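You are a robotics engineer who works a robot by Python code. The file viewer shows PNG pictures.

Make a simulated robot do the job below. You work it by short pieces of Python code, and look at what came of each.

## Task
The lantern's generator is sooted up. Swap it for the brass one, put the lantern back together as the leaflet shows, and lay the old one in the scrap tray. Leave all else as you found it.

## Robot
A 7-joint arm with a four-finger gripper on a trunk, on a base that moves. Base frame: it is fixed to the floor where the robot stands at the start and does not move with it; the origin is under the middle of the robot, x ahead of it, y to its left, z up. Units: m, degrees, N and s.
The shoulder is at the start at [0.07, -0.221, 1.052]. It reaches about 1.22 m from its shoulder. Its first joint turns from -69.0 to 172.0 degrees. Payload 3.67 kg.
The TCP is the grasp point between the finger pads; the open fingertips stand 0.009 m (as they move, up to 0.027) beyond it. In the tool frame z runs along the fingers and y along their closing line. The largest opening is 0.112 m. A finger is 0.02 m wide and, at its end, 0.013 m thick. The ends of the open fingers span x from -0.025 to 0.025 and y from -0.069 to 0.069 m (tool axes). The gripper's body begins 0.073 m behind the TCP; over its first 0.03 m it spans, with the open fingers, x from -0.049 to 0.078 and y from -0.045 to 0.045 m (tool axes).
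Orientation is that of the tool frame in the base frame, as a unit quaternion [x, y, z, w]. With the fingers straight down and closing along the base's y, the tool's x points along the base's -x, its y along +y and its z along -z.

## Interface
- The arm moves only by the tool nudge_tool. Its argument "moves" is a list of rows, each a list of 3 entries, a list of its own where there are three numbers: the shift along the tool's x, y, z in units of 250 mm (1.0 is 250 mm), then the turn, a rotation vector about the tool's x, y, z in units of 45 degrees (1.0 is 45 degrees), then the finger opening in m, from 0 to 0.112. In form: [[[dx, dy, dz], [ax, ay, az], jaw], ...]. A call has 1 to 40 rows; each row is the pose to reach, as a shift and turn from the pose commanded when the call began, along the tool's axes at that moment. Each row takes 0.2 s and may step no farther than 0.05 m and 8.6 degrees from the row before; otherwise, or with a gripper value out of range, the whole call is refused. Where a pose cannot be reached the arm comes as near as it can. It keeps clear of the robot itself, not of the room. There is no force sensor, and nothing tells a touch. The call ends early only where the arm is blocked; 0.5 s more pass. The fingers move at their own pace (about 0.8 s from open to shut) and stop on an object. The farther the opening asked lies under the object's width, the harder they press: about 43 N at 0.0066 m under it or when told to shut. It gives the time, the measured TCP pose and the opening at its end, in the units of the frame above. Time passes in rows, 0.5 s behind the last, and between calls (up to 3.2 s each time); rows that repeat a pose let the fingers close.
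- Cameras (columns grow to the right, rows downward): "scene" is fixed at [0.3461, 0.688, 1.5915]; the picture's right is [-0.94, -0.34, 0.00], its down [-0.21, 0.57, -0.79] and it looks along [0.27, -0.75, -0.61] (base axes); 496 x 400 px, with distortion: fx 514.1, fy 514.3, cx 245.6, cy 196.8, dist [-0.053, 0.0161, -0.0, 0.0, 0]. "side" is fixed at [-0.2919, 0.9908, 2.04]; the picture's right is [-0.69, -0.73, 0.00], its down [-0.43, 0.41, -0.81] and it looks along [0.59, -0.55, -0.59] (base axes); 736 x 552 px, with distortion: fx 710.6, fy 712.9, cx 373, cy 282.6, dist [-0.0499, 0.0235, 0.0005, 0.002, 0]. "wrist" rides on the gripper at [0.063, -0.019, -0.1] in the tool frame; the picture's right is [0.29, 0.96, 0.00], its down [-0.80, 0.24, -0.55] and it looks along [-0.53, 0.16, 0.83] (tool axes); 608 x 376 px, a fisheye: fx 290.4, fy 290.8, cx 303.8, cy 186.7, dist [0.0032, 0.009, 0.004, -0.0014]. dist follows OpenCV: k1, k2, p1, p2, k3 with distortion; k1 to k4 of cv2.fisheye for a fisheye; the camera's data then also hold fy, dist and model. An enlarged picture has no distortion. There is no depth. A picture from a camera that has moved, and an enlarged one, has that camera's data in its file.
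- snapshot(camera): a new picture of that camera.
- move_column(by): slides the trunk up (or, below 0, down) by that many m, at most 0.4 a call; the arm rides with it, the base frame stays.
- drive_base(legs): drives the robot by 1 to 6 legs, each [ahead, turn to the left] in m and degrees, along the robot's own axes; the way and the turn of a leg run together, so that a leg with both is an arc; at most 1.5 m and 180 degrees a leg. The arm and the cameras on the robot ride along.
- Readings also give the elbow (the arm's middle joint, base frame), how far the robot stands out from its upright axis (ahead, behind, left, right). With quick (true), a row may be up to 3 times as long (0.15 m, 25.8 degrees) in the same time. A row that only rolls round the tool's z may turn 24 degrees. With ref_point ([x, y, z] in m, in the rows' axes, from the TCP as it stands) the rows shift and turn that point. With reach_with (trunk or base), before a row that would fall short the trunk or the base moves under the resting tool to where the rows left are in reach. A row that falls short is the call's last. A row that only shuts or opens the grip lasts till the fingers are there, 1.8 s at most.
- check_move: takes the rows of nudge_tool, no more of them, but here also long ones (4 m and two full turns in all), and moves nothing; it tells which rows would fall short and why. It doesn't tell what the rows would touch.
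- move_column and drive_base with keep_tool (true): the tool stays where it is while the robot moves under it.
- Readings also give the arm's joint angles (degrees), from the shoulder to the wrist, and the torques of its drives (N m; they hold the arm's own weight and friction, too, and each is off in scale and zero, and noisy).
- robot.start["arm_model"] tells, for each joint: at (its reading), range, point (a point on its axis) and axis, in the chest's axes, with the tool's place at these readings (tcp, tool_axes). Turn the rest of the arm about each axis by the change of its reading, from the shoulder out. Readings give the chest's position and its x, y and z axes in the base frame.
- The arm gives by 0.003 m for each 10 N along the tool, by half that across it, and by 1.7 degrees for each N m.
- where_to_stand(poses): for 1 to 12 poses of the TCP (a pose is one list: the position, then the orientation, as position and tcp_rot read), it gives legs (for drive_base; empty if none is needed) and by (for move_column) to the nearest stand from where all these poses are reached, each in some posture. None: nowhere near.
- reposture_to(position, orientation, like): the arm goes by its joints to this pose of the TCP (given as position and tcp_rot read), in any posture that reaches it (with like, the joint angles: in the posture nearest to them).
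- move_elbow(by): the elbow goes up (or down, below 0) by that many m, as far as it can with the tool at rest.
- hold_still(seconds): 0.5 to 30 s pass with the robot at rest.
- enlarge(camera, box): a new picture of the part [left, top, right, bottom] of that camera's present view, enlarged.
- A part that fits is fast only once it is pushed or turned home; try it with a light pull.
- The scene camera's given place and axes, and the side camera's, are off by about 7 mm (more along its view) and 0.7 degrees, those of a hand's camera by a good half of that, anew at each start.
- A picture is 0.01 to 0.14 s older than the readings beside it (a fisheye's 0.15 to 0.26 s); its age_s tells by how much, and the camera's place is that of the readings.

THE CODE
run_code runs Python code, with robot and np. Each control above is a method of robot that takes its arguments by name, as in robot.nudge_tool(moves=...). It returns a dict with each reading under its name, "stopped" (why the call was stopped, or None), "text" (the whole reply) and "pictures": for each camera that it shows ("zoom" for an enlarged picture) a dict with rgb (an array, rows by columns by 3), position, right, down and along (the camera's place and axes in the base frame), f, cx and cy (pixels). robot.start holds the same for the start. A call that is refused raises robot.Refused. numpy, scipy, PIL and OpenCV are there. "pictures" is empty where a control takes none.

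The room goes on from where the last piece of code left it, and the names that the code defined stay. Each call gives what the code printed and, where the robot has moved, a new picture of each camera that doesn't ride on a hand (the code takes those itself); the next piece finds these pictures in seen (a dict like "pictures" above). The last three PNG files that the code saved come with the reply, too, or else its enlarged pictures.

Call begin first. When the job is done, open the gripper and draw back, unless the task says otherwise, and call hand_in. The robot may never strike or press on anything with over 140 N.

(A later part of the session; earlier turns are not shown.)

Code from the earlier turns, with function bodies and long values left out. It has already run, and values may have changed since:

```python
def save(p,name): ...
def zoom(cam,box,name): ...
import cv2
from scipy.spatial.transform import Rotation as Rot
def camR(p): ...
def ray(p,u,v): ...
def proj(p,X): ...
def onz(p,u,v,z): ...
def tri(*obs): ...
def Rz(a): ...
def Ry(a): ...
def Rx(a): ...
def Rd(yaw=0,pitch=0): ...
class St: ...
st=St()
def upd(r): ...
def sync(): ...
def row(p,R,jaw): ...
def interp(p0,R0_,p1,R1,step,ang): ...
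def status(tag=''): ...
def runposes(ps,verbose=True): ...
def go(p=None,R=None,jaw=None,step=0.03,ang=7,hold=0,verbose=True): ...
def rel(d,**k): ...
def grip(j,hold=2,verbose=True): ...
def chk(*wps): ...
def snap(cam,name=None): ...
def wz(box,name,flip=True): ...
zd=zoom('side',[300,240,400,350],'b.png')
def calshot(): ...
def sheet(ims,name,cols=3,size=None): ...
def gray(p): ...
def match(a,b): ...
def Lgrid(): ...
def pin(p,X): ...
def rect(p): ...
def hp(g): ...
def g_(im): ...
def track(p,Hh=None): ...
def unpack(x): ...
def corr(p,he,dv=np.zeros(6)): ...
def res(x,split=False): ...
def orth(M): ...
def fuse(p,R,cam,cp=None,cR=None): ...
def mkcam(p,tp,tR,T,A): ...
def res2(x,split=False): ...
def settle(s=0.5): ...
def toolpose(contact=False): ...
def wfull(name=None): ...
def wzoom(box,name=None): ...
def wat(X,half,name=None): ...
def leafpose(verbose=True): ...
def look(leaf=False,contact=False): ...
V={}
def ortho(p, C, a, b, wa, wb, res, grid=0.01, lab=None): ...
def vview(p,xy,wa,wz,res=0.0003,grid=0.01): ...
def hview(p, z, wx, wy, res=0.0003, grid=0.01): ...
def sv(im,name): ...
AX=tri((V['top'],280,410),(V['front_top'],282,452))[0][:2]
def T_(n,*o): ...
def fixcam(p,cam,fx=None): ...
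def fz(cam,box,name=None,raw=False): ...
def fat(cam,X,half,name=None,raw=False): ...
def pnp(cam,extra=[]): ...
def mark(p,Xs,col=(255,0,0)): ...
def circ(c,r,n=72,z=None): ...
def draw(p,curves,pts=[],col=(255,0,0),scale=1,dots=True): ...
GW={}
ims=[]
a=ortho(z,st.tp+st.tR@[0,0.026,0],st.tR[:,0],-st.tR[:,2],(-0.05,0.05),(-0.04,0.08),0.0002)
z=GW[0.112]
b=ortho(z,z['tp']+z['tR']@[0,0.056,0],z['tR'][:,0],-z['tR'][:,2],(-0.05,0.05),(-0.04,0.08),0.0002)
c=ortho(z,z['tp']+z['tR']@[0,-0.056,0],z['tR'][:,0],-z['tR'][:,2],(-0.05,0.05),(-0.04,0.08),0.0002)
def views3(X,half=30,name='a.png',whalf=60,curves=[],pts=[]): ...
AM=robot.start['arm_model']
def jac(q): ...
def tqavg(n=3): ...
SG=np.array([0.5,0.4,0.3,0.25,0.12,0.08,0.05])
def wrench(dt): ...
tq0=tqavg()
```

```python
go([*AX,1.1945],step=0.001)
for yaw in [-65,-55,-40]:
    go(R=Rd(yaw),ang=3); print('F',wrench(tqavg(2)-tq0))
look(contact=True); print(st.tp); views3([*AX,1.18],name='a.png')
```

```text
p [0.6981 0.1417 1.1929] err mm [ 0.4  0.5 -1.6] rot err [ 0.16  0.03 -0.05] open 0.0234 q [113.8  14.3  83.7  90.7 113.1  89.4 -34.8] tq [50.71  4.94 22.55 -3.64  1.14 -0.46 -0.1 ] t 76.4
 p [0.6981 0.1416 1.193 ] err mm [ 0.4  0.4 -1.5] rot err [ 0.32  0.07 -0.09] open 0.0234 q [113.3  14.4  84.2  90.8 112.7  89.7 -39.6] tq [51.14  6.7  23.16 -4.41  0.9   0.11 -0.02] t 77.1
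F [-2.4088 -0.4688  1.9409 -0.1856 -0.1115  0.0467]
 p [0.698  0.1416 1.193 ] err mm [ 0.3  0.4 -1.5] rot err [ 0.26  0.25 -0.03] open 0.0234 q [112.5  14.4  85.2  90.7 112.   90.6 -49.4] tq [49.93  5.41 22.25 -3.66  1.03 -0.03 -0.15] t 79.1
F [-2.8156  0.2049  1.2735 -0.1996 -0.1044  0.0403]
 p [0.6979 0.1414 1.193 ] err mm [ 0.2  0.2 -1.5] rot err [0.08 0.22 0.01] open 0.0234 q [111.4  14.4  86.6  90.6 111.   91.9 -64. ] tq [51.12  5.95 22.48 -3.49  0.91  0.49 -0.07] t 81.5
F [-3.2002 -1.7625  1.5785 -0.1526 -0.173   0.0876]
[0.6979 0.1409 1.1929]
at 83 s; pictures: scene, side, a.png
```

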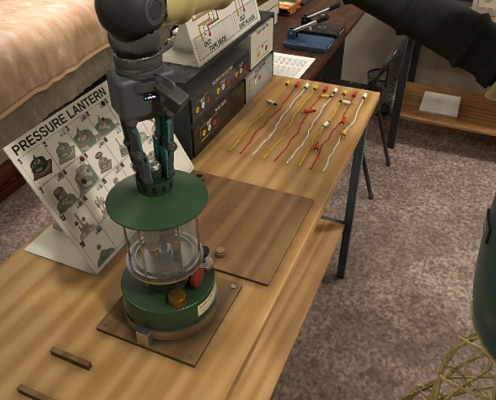

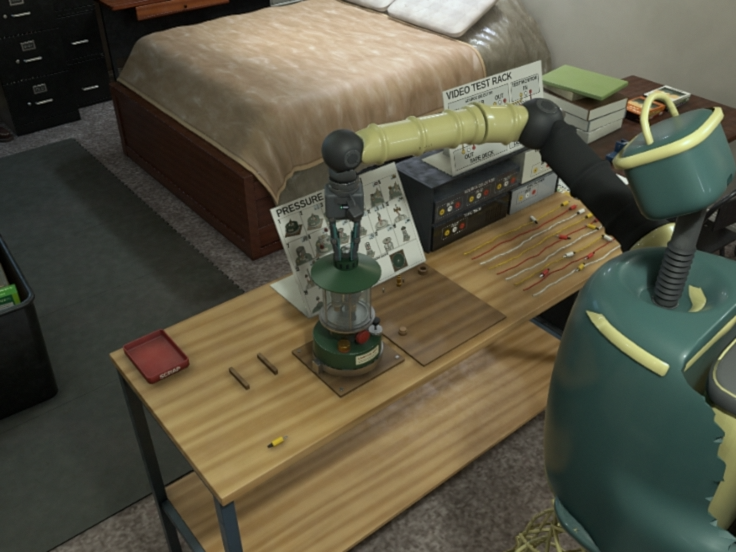

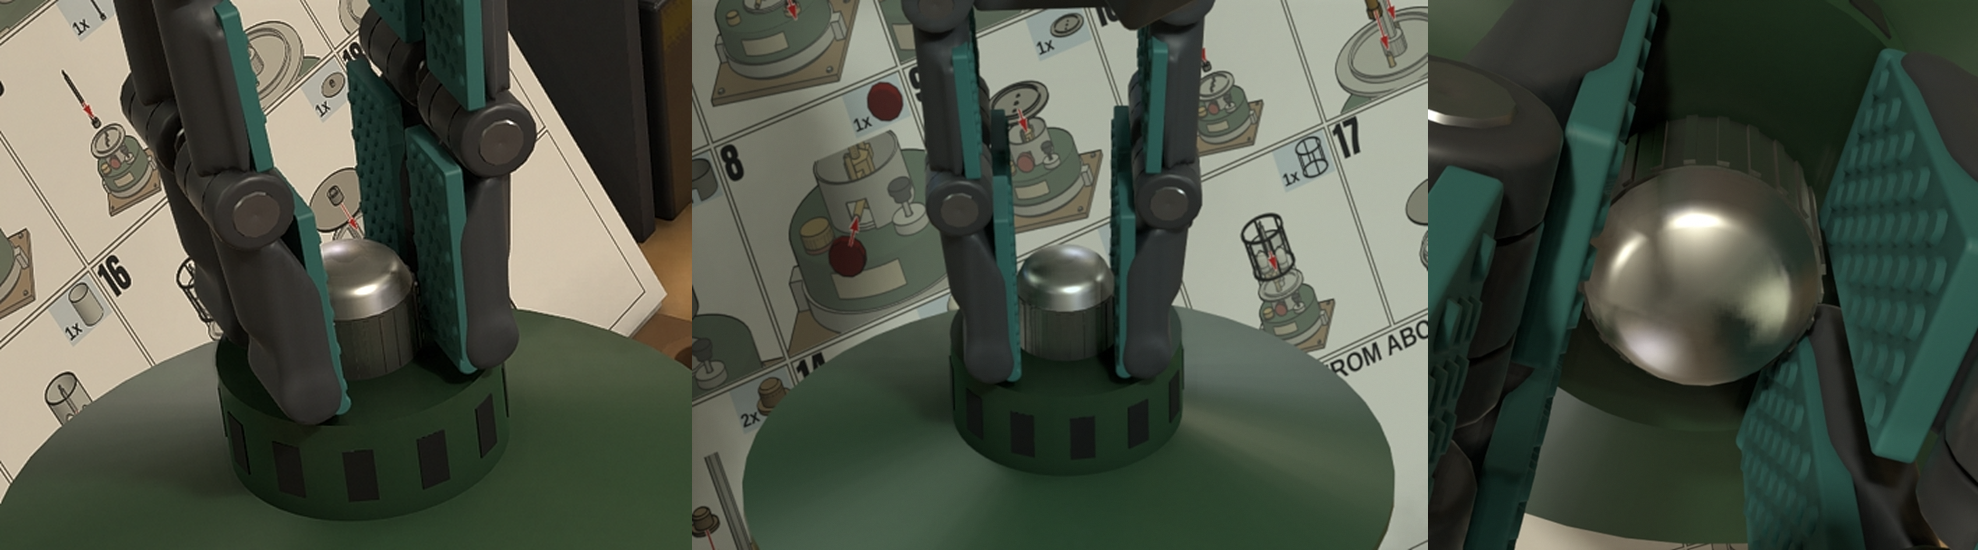

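```python
def spin(yaw0,yaw1,p=None,dz=0,ang=8,verbose=True):
    n=int(np.ceil(abs(yaw1-yaw0)/ang)); p0=st.cp.copy(); p1=(p0 if p is None else np.array(p))+[0,0,dz]
    ps=[(p0+(p1-p0)*i/n,Rd(yaw0+(yaw1-yaw0)*i/n),st.jaw) for i in range(1,n+1)]
    # keep each call under 170 degrees
    k=max(1,int(160/ang)); ok=True
    for i in range(0,n,k):
        ok=runposes(ps[i:i+k],False)
        if not ok: break
    if verbose: status('yaw %g'%yaw1)
    return ok
for a,b in [(-40,-5),(-5,30),(30,60)]:
    spin(a,b); print('F',wrench(tqavg(2)-tq0)); toolpose(True); print(st.tp)
views3([*AX,1.18],name='a.png')
```

```text
yaw -5 p [0.6982 0.1402 1.1925] err mm [ 0.5 -1.  -2. ] rot err [0.   0.11 0.07] open 0.0234 q [108.7  14.5  90.3  90.6 108.3  94.8 -98.2] tq [51.79  4.45 22.2  -2.95  1.   -0.29 -0.19] t 84.4
F [-6.1817 -0.0132  1.5872  0.231  -0.8434 -0.0157]
[0.6984 0.141  1.1929]
yaw 30 p [0.6984 0.1398 1.1926] err mm [ 0.7 -1.4 -1.9] rot err [-0.17  0.19  0.16] open 0.0234 q [ 106.6   14.4   93.    90.5  106.4   97.  -132.6] tq [52.65  3.93 23.12 -3.12  0.67 -0.77 -0.19] t 86.9
F [-4.3465  1.2542  2.8339  0.2651 -0.9863  0.0176]
[0.6984 0.1399 1.1926]
yaw 60 p [0.6984 0.1402 1.1936] err mm [ 0.7 -1.  -0.9] rot err [-0.04 -0.16  0.1 ] open 0.0234 q [ 104.2   14.3   95.8   90.8  104.    99.  -161.7] tq [52.24  2.73 23.16 -1.22  1.15 -1.3  -0.11] t 89.0
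F [-5.5577  3.5719  1.6967  0.2848 -1.0786  0.0375]
[0.6984 0.1396 1.1937]
at 90 s; pictures: scene, side, a.png
```

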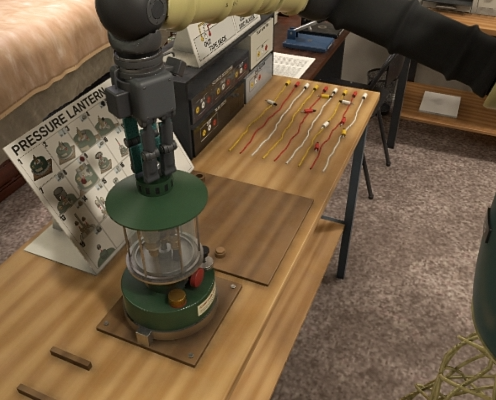

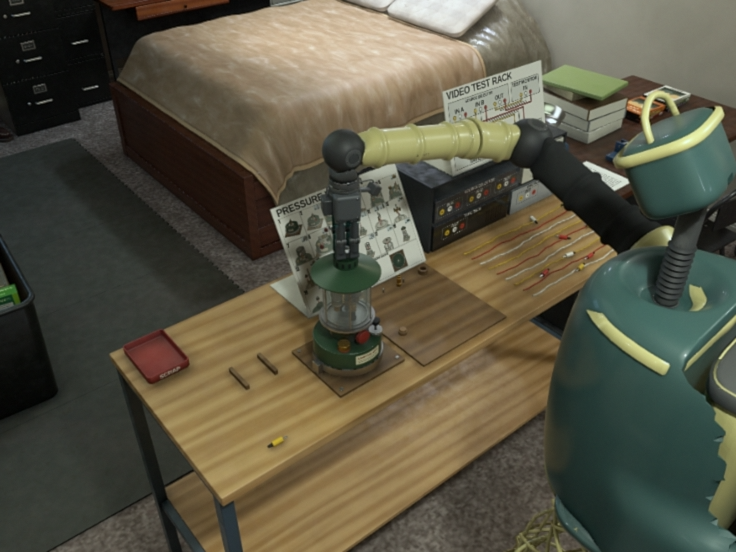

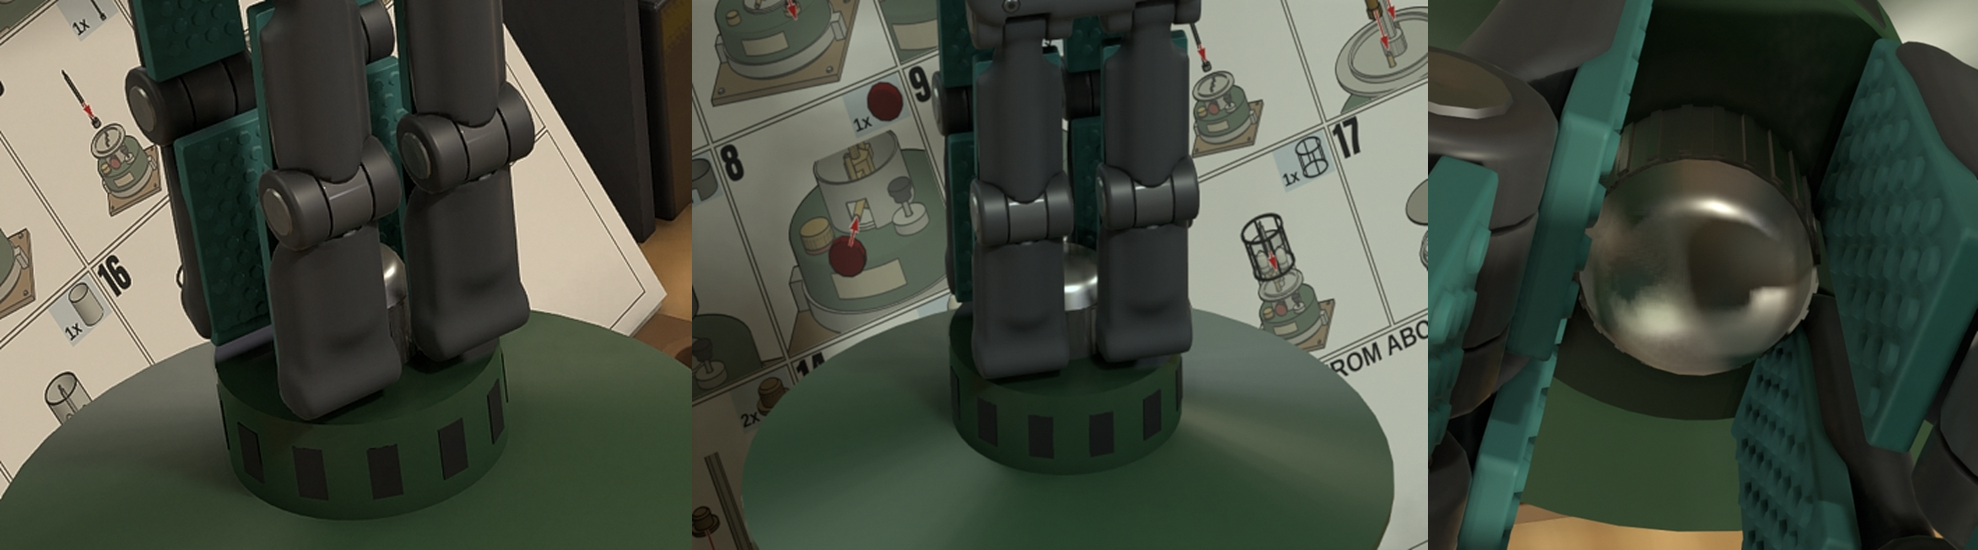

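```python
go([0.6983,0.1404,1.1965],step=0.001); print('F',wrench(tqavg(2)-tq0)); toolpose(True); print(st.tp)
go([0.6983,0.1404,1.1985],step=0.001); print('F',wrench(tqavg(2)-tq0)); toolpose(True); print(st.tp)
views3([*AX,1.18],name='a.png')
```

```text
p [0.6985 0.1402 1.1937] err mm [ 0.2 -0.2 -2.8] rot err [-0.11  0.2   0.16] open 0.0234 q [ 104.2   14.3   95.8   90.7  104.1   99.1 -161.9] tq [56.7   4.11 24.94 -3.44  0.44 -0.97 -0.14] t 90.6
F [-5.9668  0.92    6.2207  0.3165 -1.5131 -0.0217]
[0.6985 0.1395 1.1936]
 p [0.6985 0.1403 1.1937] err mm [ 0.2 -0.1 -4.8] rot err [-0.21  0.14  0.16] open 0.0234 q [ 104.3   14.2   95.8   90.6  104.2   99.2 -161.9] tq [59.49  4.72 27.32 -4.11  0.37 -0.92 -0.09] t 92.2
F [-4.6222  1.1676 10.7449  0.3629 -1.354  -0.0283]
[0.6981 0.1395 1.1937]
at 93 s; pictures: scene, side, a.png
```

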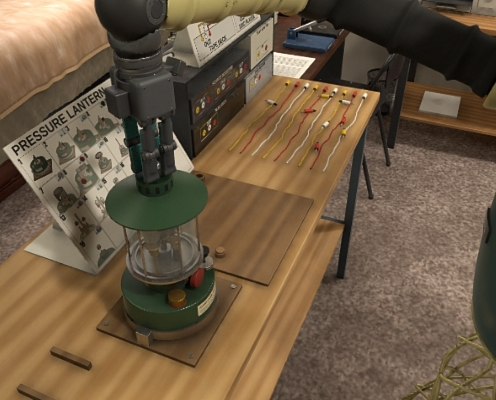

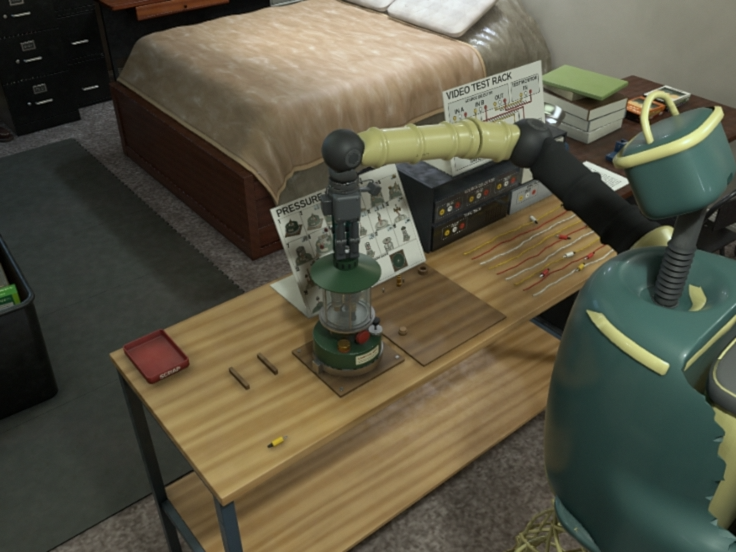

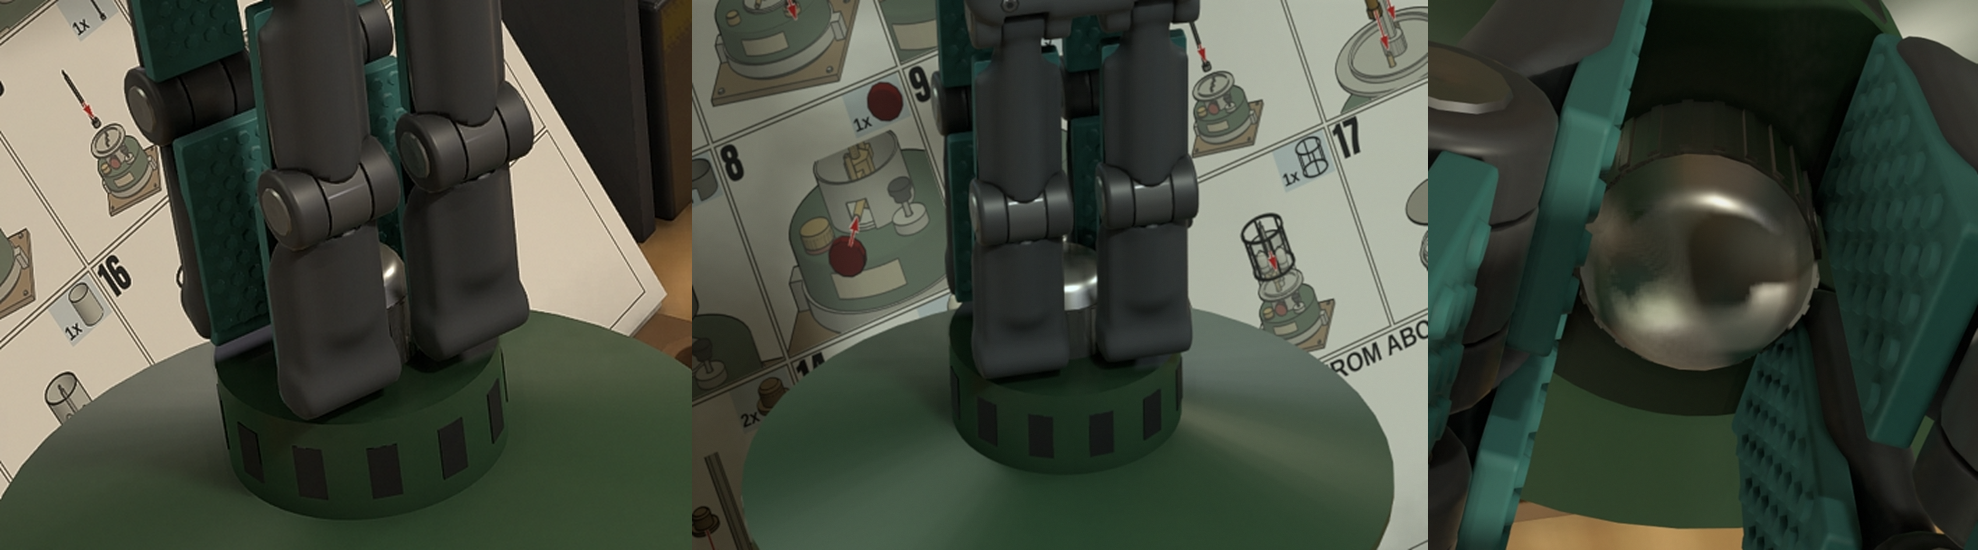

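```python
go([0.6984,0.1400,1.1937],step=0.002)
grip(0.046,hold=3)
spin(60,-70,p=[*AX,1.1935],ang=20)
look(); print(st.tp); views3([*AX,1.18],name='a.png')
def cmp(p0,p1,X,w=0.02,h=(-0.02,0.02),res=0.00008):
    return [vview(p,X[:2],(-w,w),(X[2]+h[0],X[2]+h[1]),res,0.005) for p in (p0,p1)]
sheet(cmp(V['nut0'][0],st.v3[0],[*AX,1.172])+cmp(V['nut0'][1],st.v3[1],[*AX,1.172]),'b.png',2)
```

```text
p [0.6985 0.1402 1.1937] err mm [0.1 0.2 0. ] rot err [-0.06  0.1   0.16] open 0.0234 q [ 104.2   14.3   95.7   90.7  104.1   99.  -161.9] tq [50.86  4.46 22.05 -2.14  0.5  -0.74 -0.14] t 94.0
 p [0.6976 0.1416 1.1934] err mm [-0.8  1.6 -0.3] rot err [-0.06  0.1   0.16] open 0.0458 q [ 104.2   14.3   95.7   90.7  104.    98.9 -161.9] tq [51.23  4.69 21.25 -2.29  0.61 -0.22 -0.15] t 95.2
yaw -70 p [0.6976 0.1405 1.1939] err mm [-0.1 -0.7  0.4] rot err [-0.07 -0.09 -0.05] open 0.0458 q [113.6  14.2  83.9  90.7 112.6  89.7 -34.6] tq [49.29  6.72 20.79 -4.17  0.57 -0.43 -0.14] t 97.0
[0.6979 0.1408 1.1934]
at 98 s; pictures: scene, side, a.png, b.png
```

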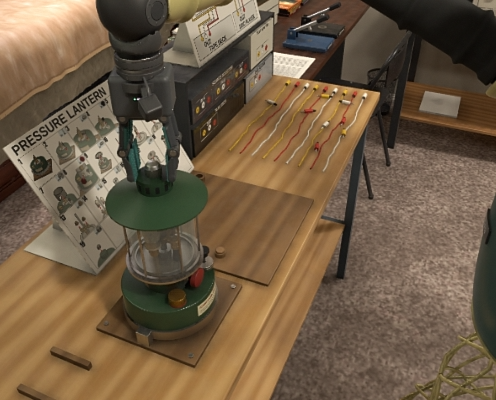

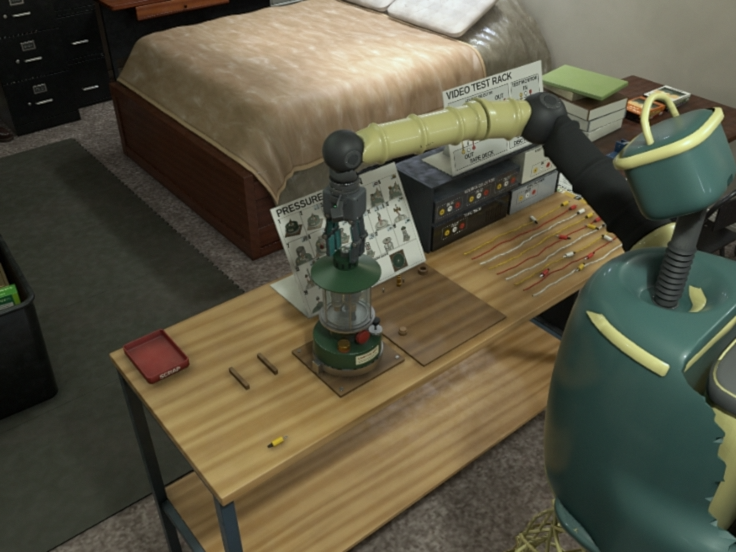

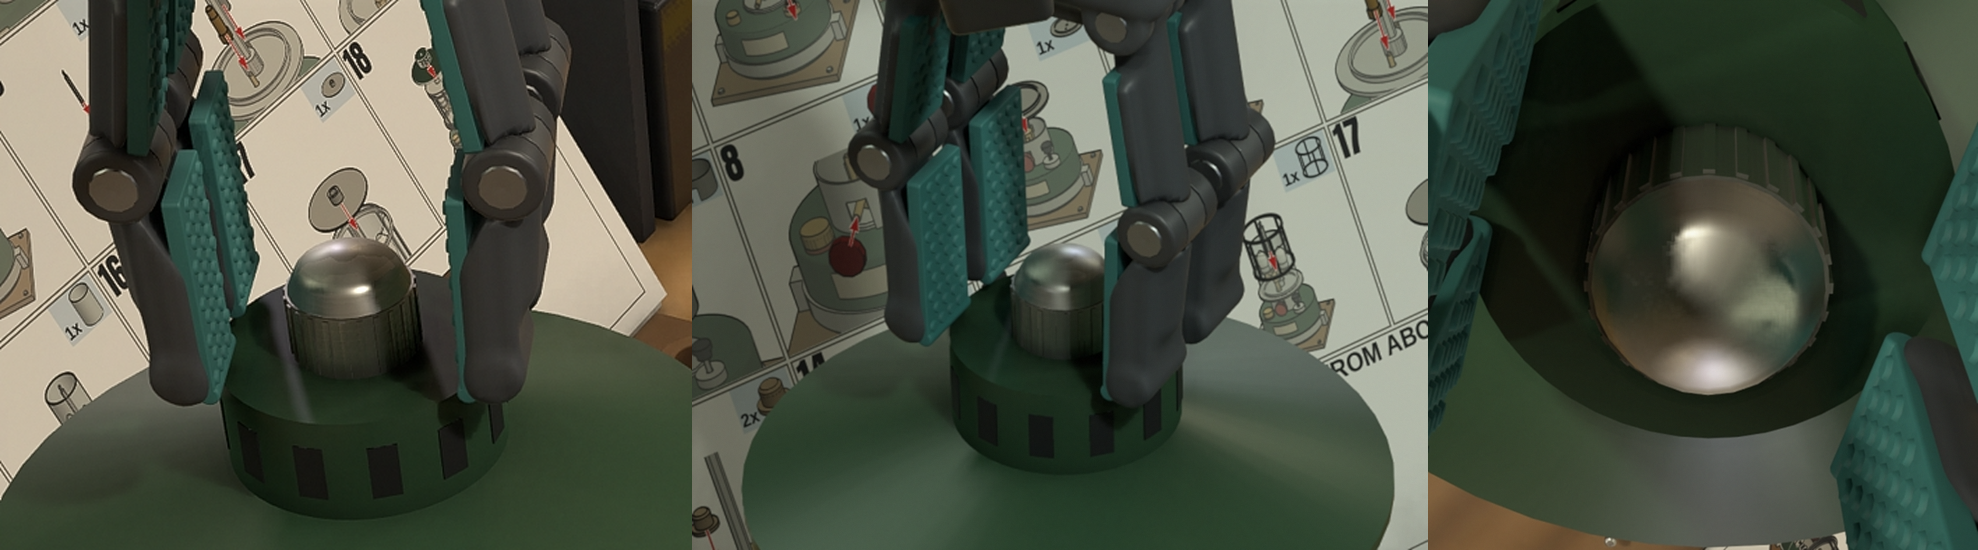

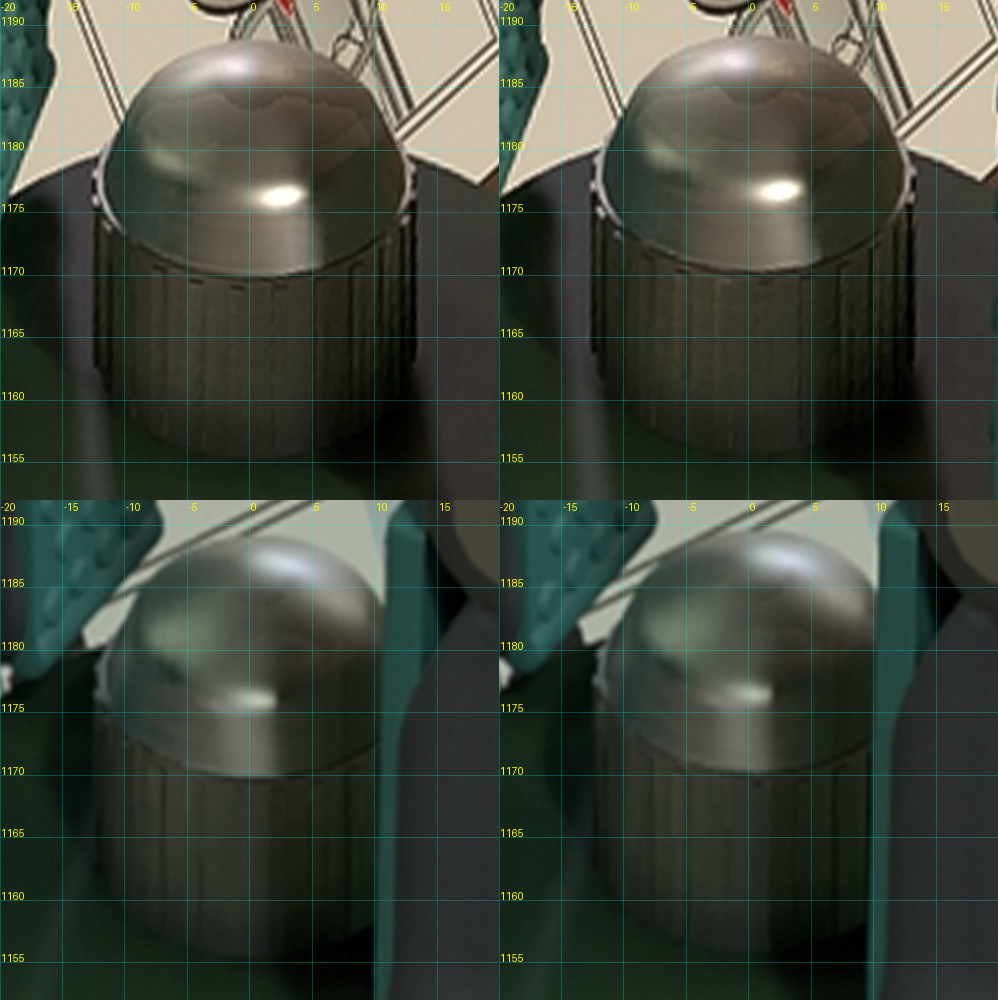

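```python
NAX=np.array([0.6980,0.1408]); turned=130
def nutstroke(z,y0=-250,y1=55,cur=-70):
    global turned
    spin(cur,y0,p=[*NAX,z],ang=20,verbose=False)
    grip(0.018,hold=4,verbose=False); toolpose(True); z0=st.tp[2]; status('gripped')
    rel([0,0,0.001],verbose=False)
    ys=np.linspace(y0,y1,4)
    for a,b in zip(ys[:-1],ys[1:]):
        if not spin(a,b,dz=(b-a)/360*0.001,ang=10): return None
    turned+=y1-y0
    rel([0,0,0.0025],step=0.001); toolpose(True); print('turned',turned,'rise',(st.tp[2]-z0)*1000,'lag',(st.cp[2]-st.tp[2])*1000,'F',wrench(tqavg(2)-tq0))
    return st.cp[2]-st.tp[2]
lag=nutstroke(1.1945)
views3([*AX,1.18],name='a.png')
```

```text
gripped p [0.6979 0.1396 1.1965] err mm [-0.1 -1.2  2. ] rot err [ 0.16  0.03 -0.05] open 0.0222 q [133.6   7.4  57.5  90.6 136.1  71.1 132.3] tq [43.43  8.87 15.98 -7.75  1.28  0.1  -0.12] t 101.5
yaw -148.333 p [0.6979 0.1395 1.1968] err mm [-0.1 -1.3  1. ] rot err [ 0.03 -0.11 -0.2 ] open 0.0222 q [121.1  12.9  74.5  90.6 120.2  82.9  40.1] tq [47.92  6.19 19.55 -5.92  1.12  0.05 -0.22] t 104.4
yaw -46.6667 p [0.6976 0.1403 1.1966] err mm [-0.4 -0.5  0.5] rot err [ 0.17 -0.2  -0.  ] open 0.0215 q [112.   14.4  86.3  90.6 111.1  91.6 -57.6] tq [49.78  6.11 21.97 -2.9   1.03 -0.22 -0.22] t 106.9
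yaw 55 p [0.6976 0.1404 1.197 ] err mm [-0.4 -0.4  0.7] rot err [ 0.   -0.26  0.44] open 0.0215 q [ 104.5   14.3   95.7   90.7  104.1   98.8 -157.2] tq [50.75  4.18 21.72 -0.47  1.13 -0.21 -0.1 ] t 109.4
 p [0.6977 0.1403 1.197 ] err mm [-0.3 -0.5 -1.8] rot err [ 0.   -0.26  0.44] open 0.0215 q [ 104.5   14.4   95.7   90.8  104.2   98.8 -157.1] tq [54.33  6.21 23.08 -1.33  0.77  0.12 -0.1 ] t 110.0
turned 435 rise 0.3906894187974963 lag 2.7527502907314094 F [-8.3497 -4.2717  4.18    0.5236 -1.4603 -0.0544]
at 111 s; pictures: scene, side, a.png
```

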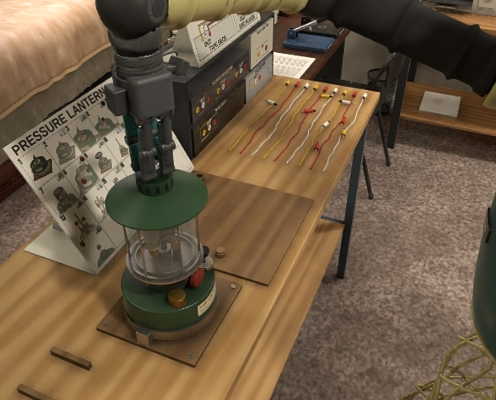

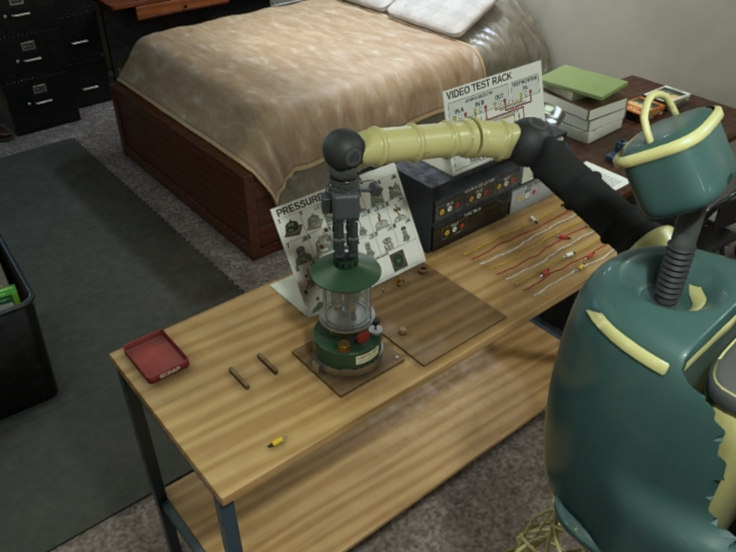

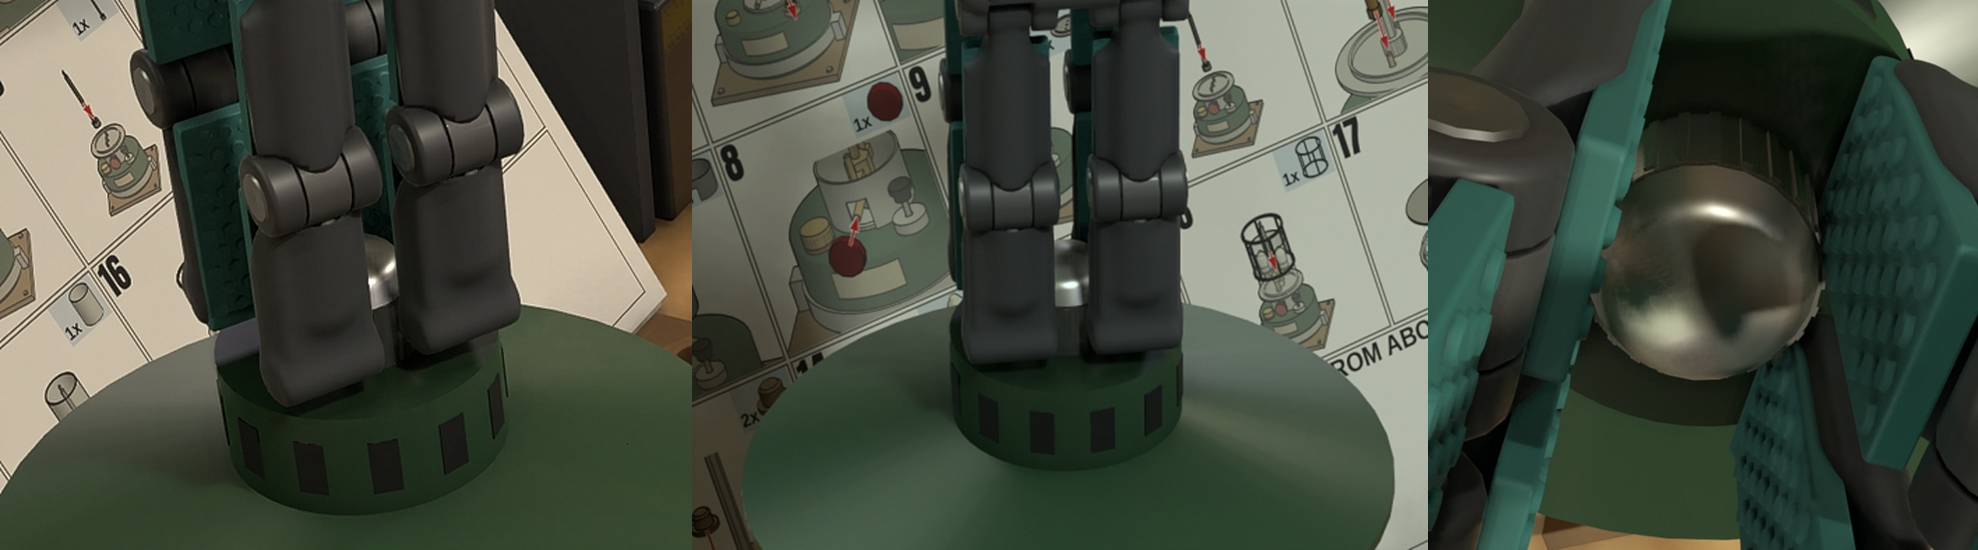

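```python
go([0.6977,0.1403,1.197],step=0.002)
grip(0.046,hold=3)
spin(55,-70,p=[*NAX,1.196],ang=20)
look()
zs1=zoom('scene',[95,150,235,300],'x.png'); zd1=zoom('side',[300,240,400,350],'x.png')
def anag(a,b):
    ga,gb=gray(a).astype(float),gray(b).astype(float); return np.clip(np.dstack([ga,gb,gb])*1.8,0,255).astype('uint8')
sv(cv2.resize(anag(zd,zd1),None,fx=1.8,fy=1.8,interpolation=cv2.INTER_CUBIC),'a.png')
views3([*AX,1.18],name='c.png')
sheet(cmp(V['nut0'][0],st.v3[0],[*AX,1.165],0.03,(-0.035,0.028),0.00012)+cmp(V['nut0'][1],st.v3[1],[*AX,1.165],0.03,(-0.035,0.028),0.00012),'b.png',2)
```

```text
p [0.6976 0.1403 1.197 ] err mm [-0.1  0.   0. ] rot err [ 0.16 -0.3   0.28] open 0.0215 q [ 104.5   14.4   95.7   90.8  104.1   98.7 -157. ] tq [52.52  6.33 22.06 -1.83  0.89  0.24 -0.18] t 111.4
 p [0.6962 0.1404 1.1974] err mm [-1.5  0.1  0.4] rot err [-0.05  0.1   0.18] open 0.0458 q [ 104.5   14.3   95.6   90.7  104.4   98.9 -157. ] tq [51.03  5.46 21.3  -1.97  0.65 -0.23 -0.17] t 112.6
yaw -70 p [0.6987 0.1404 1.1953] err mm [ 0.7 -0.4 -0.7] rot err [-0.12  0.23 -0.05] open 0.0458 q [113.5  14.2  84.1  90.5 112.9  90.1 -34.8] tq [49.95  6.19 20.91 -4.52  0.65 -0.16 -0.21] t 114.6
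at 115 s; pictures: scene, side, a.png, c.png, b.png
```

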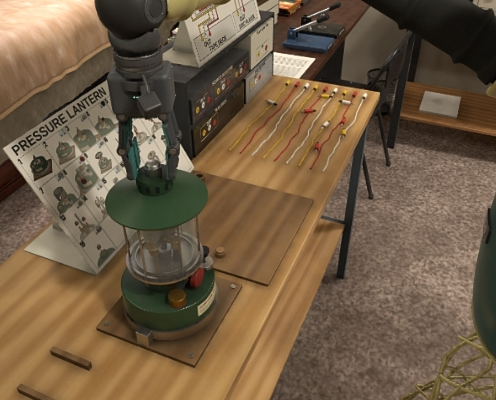

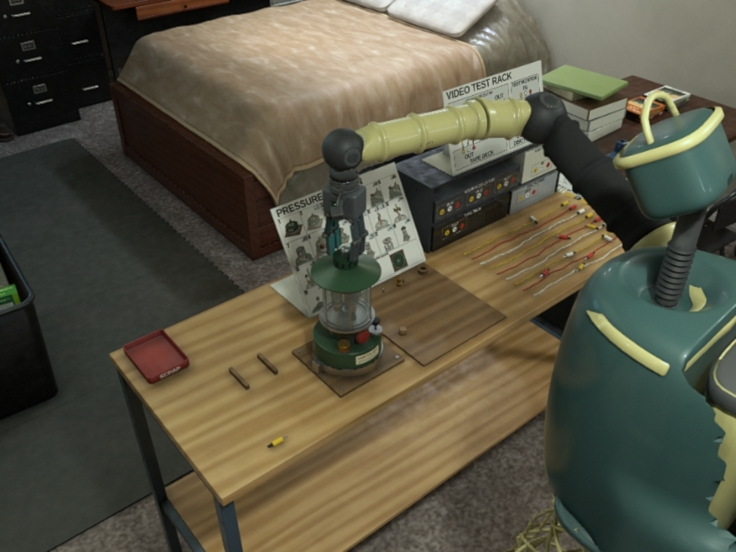

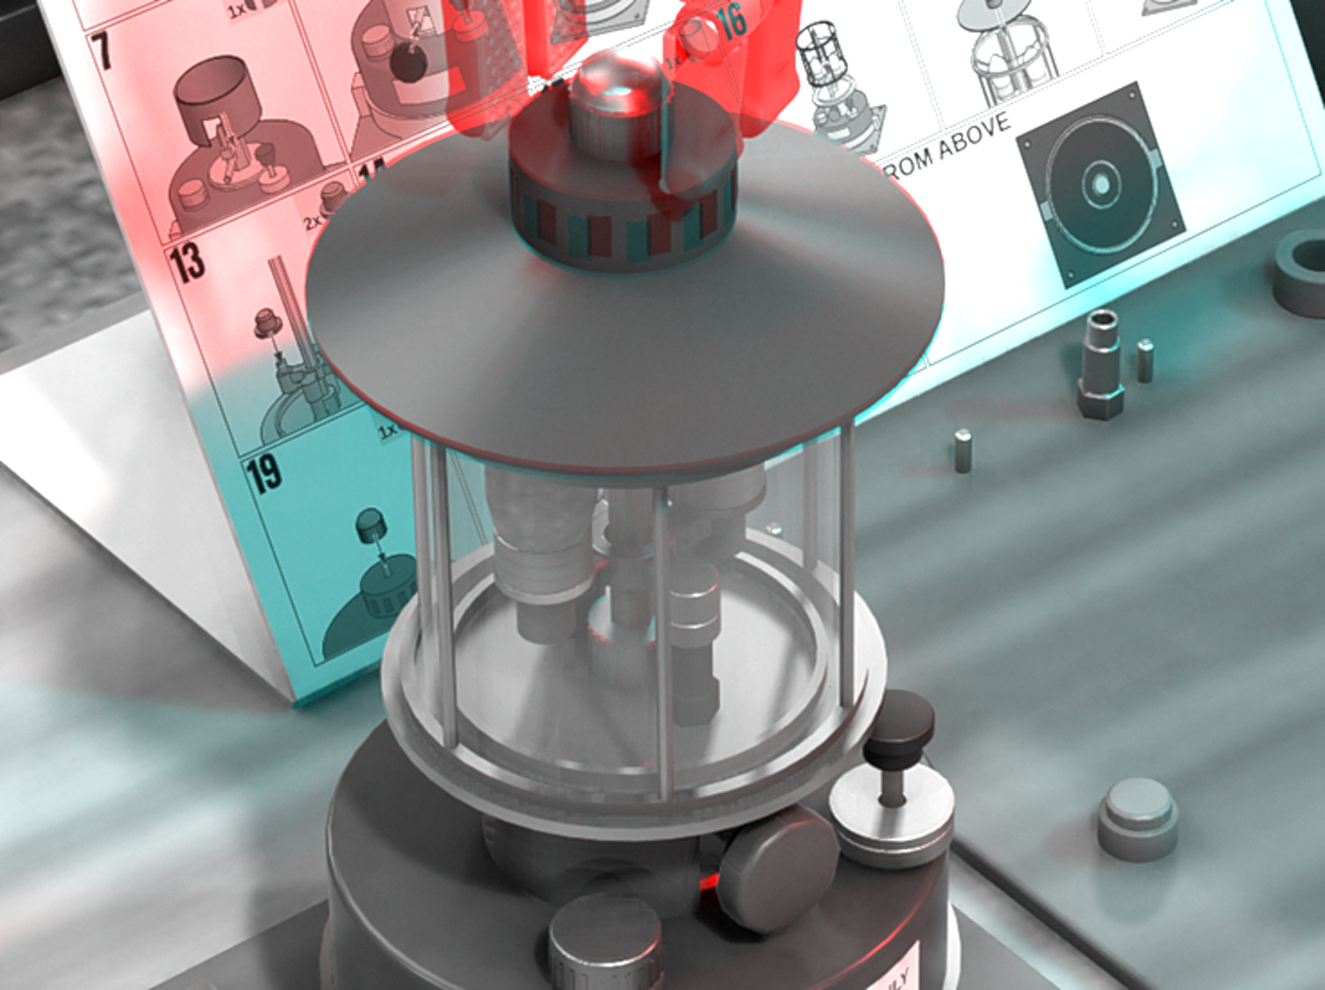

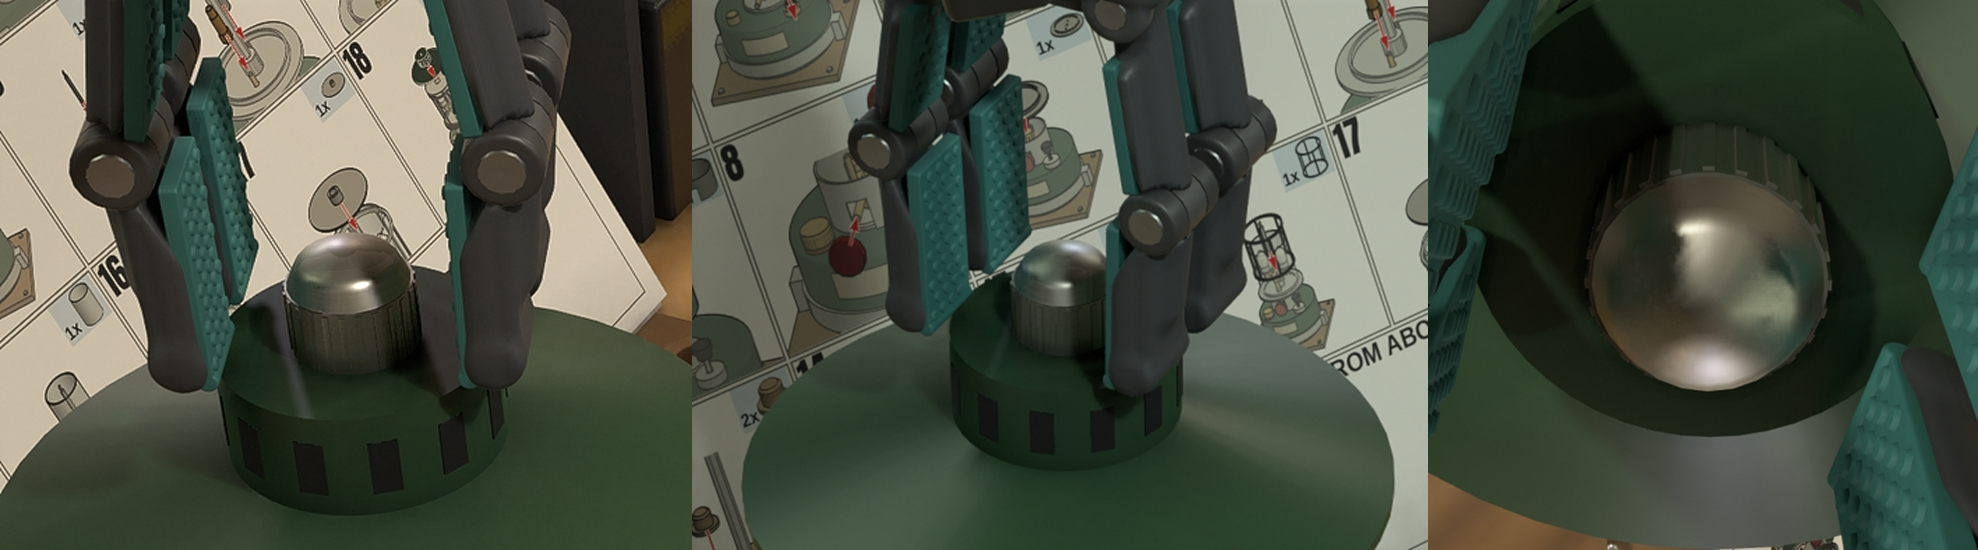

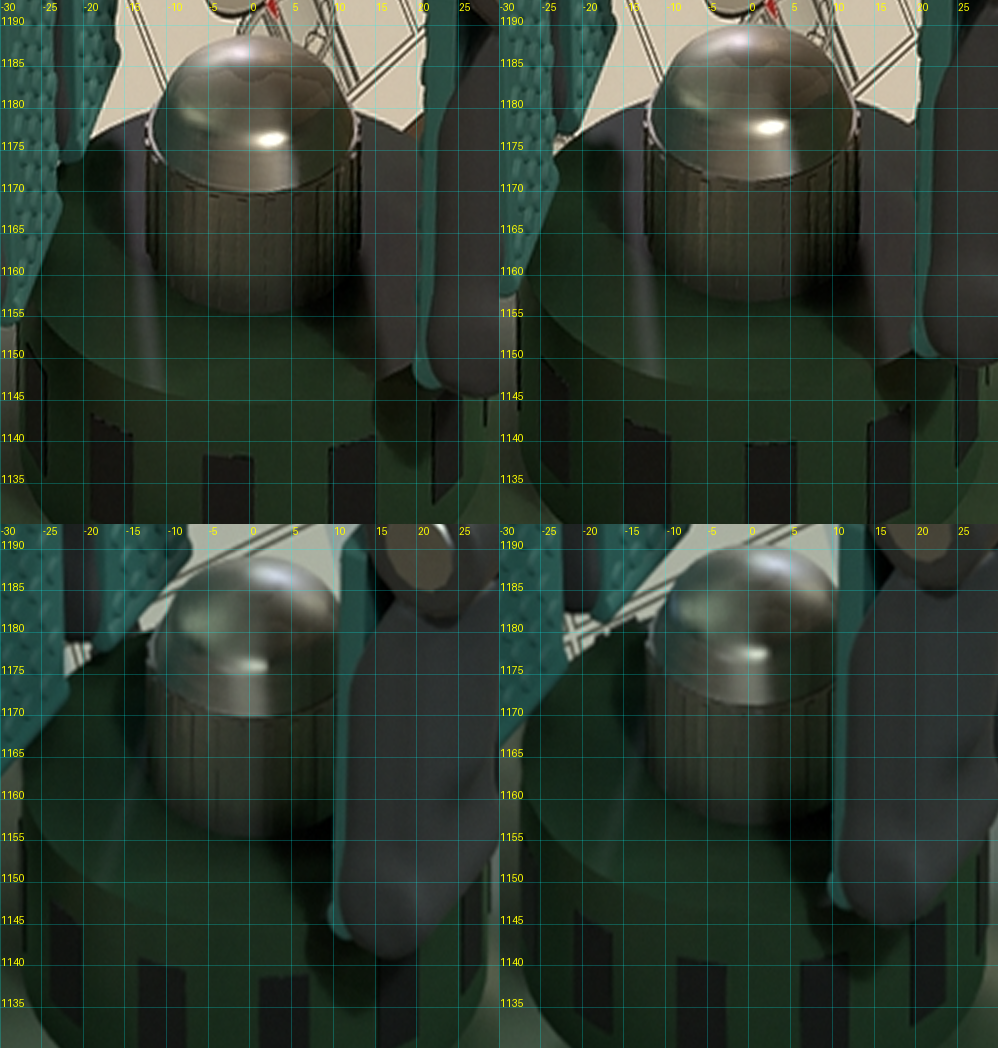

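```python
go([*NAX,1.25],step=0.03,verbose=False)
go([0.50,0.12,1.27],Rd(0,30),jaw=0.112,step=0.04,verbose=False)
go([0.48,0.12,1.13],Rd(0,45),step=0.04)
look(True); V['front2']=wat([0.69,0.14,1.04],85); V['front2top']=wat([0.69,0.14,1.14],60)
sheet([vview(p,AX,(-0.035,0.035),(0.97,1.08),0.00012) for p in (V['front'],V['front2'])],'a.png',2)
sheet([vview(p,AX,(-0.04,0.04),(1.08,1.195),0.00013) for p in (V['front_top'],V['front2top'])],'b.png',2)
```

```text
p [0.4767 0.1178 1.1309] err mm [-3.3 -2.2  0.9] rot err [0.32 0.33 0.13] open 0.1117 q [121.8  10.9  81.2 137.6  73.   91.7 -52.5] tq [34.89  5.72 15.91 -4.16 -0.21  0.48 -0.17] t 119.9
leaf 109 corr [-0.6669  0.4797  0.008 ] [-0.0369 -0.0026  0.0232] rms 0.054883204032007575
at 120 s; pictures: scene, side, a.png, b.png
```

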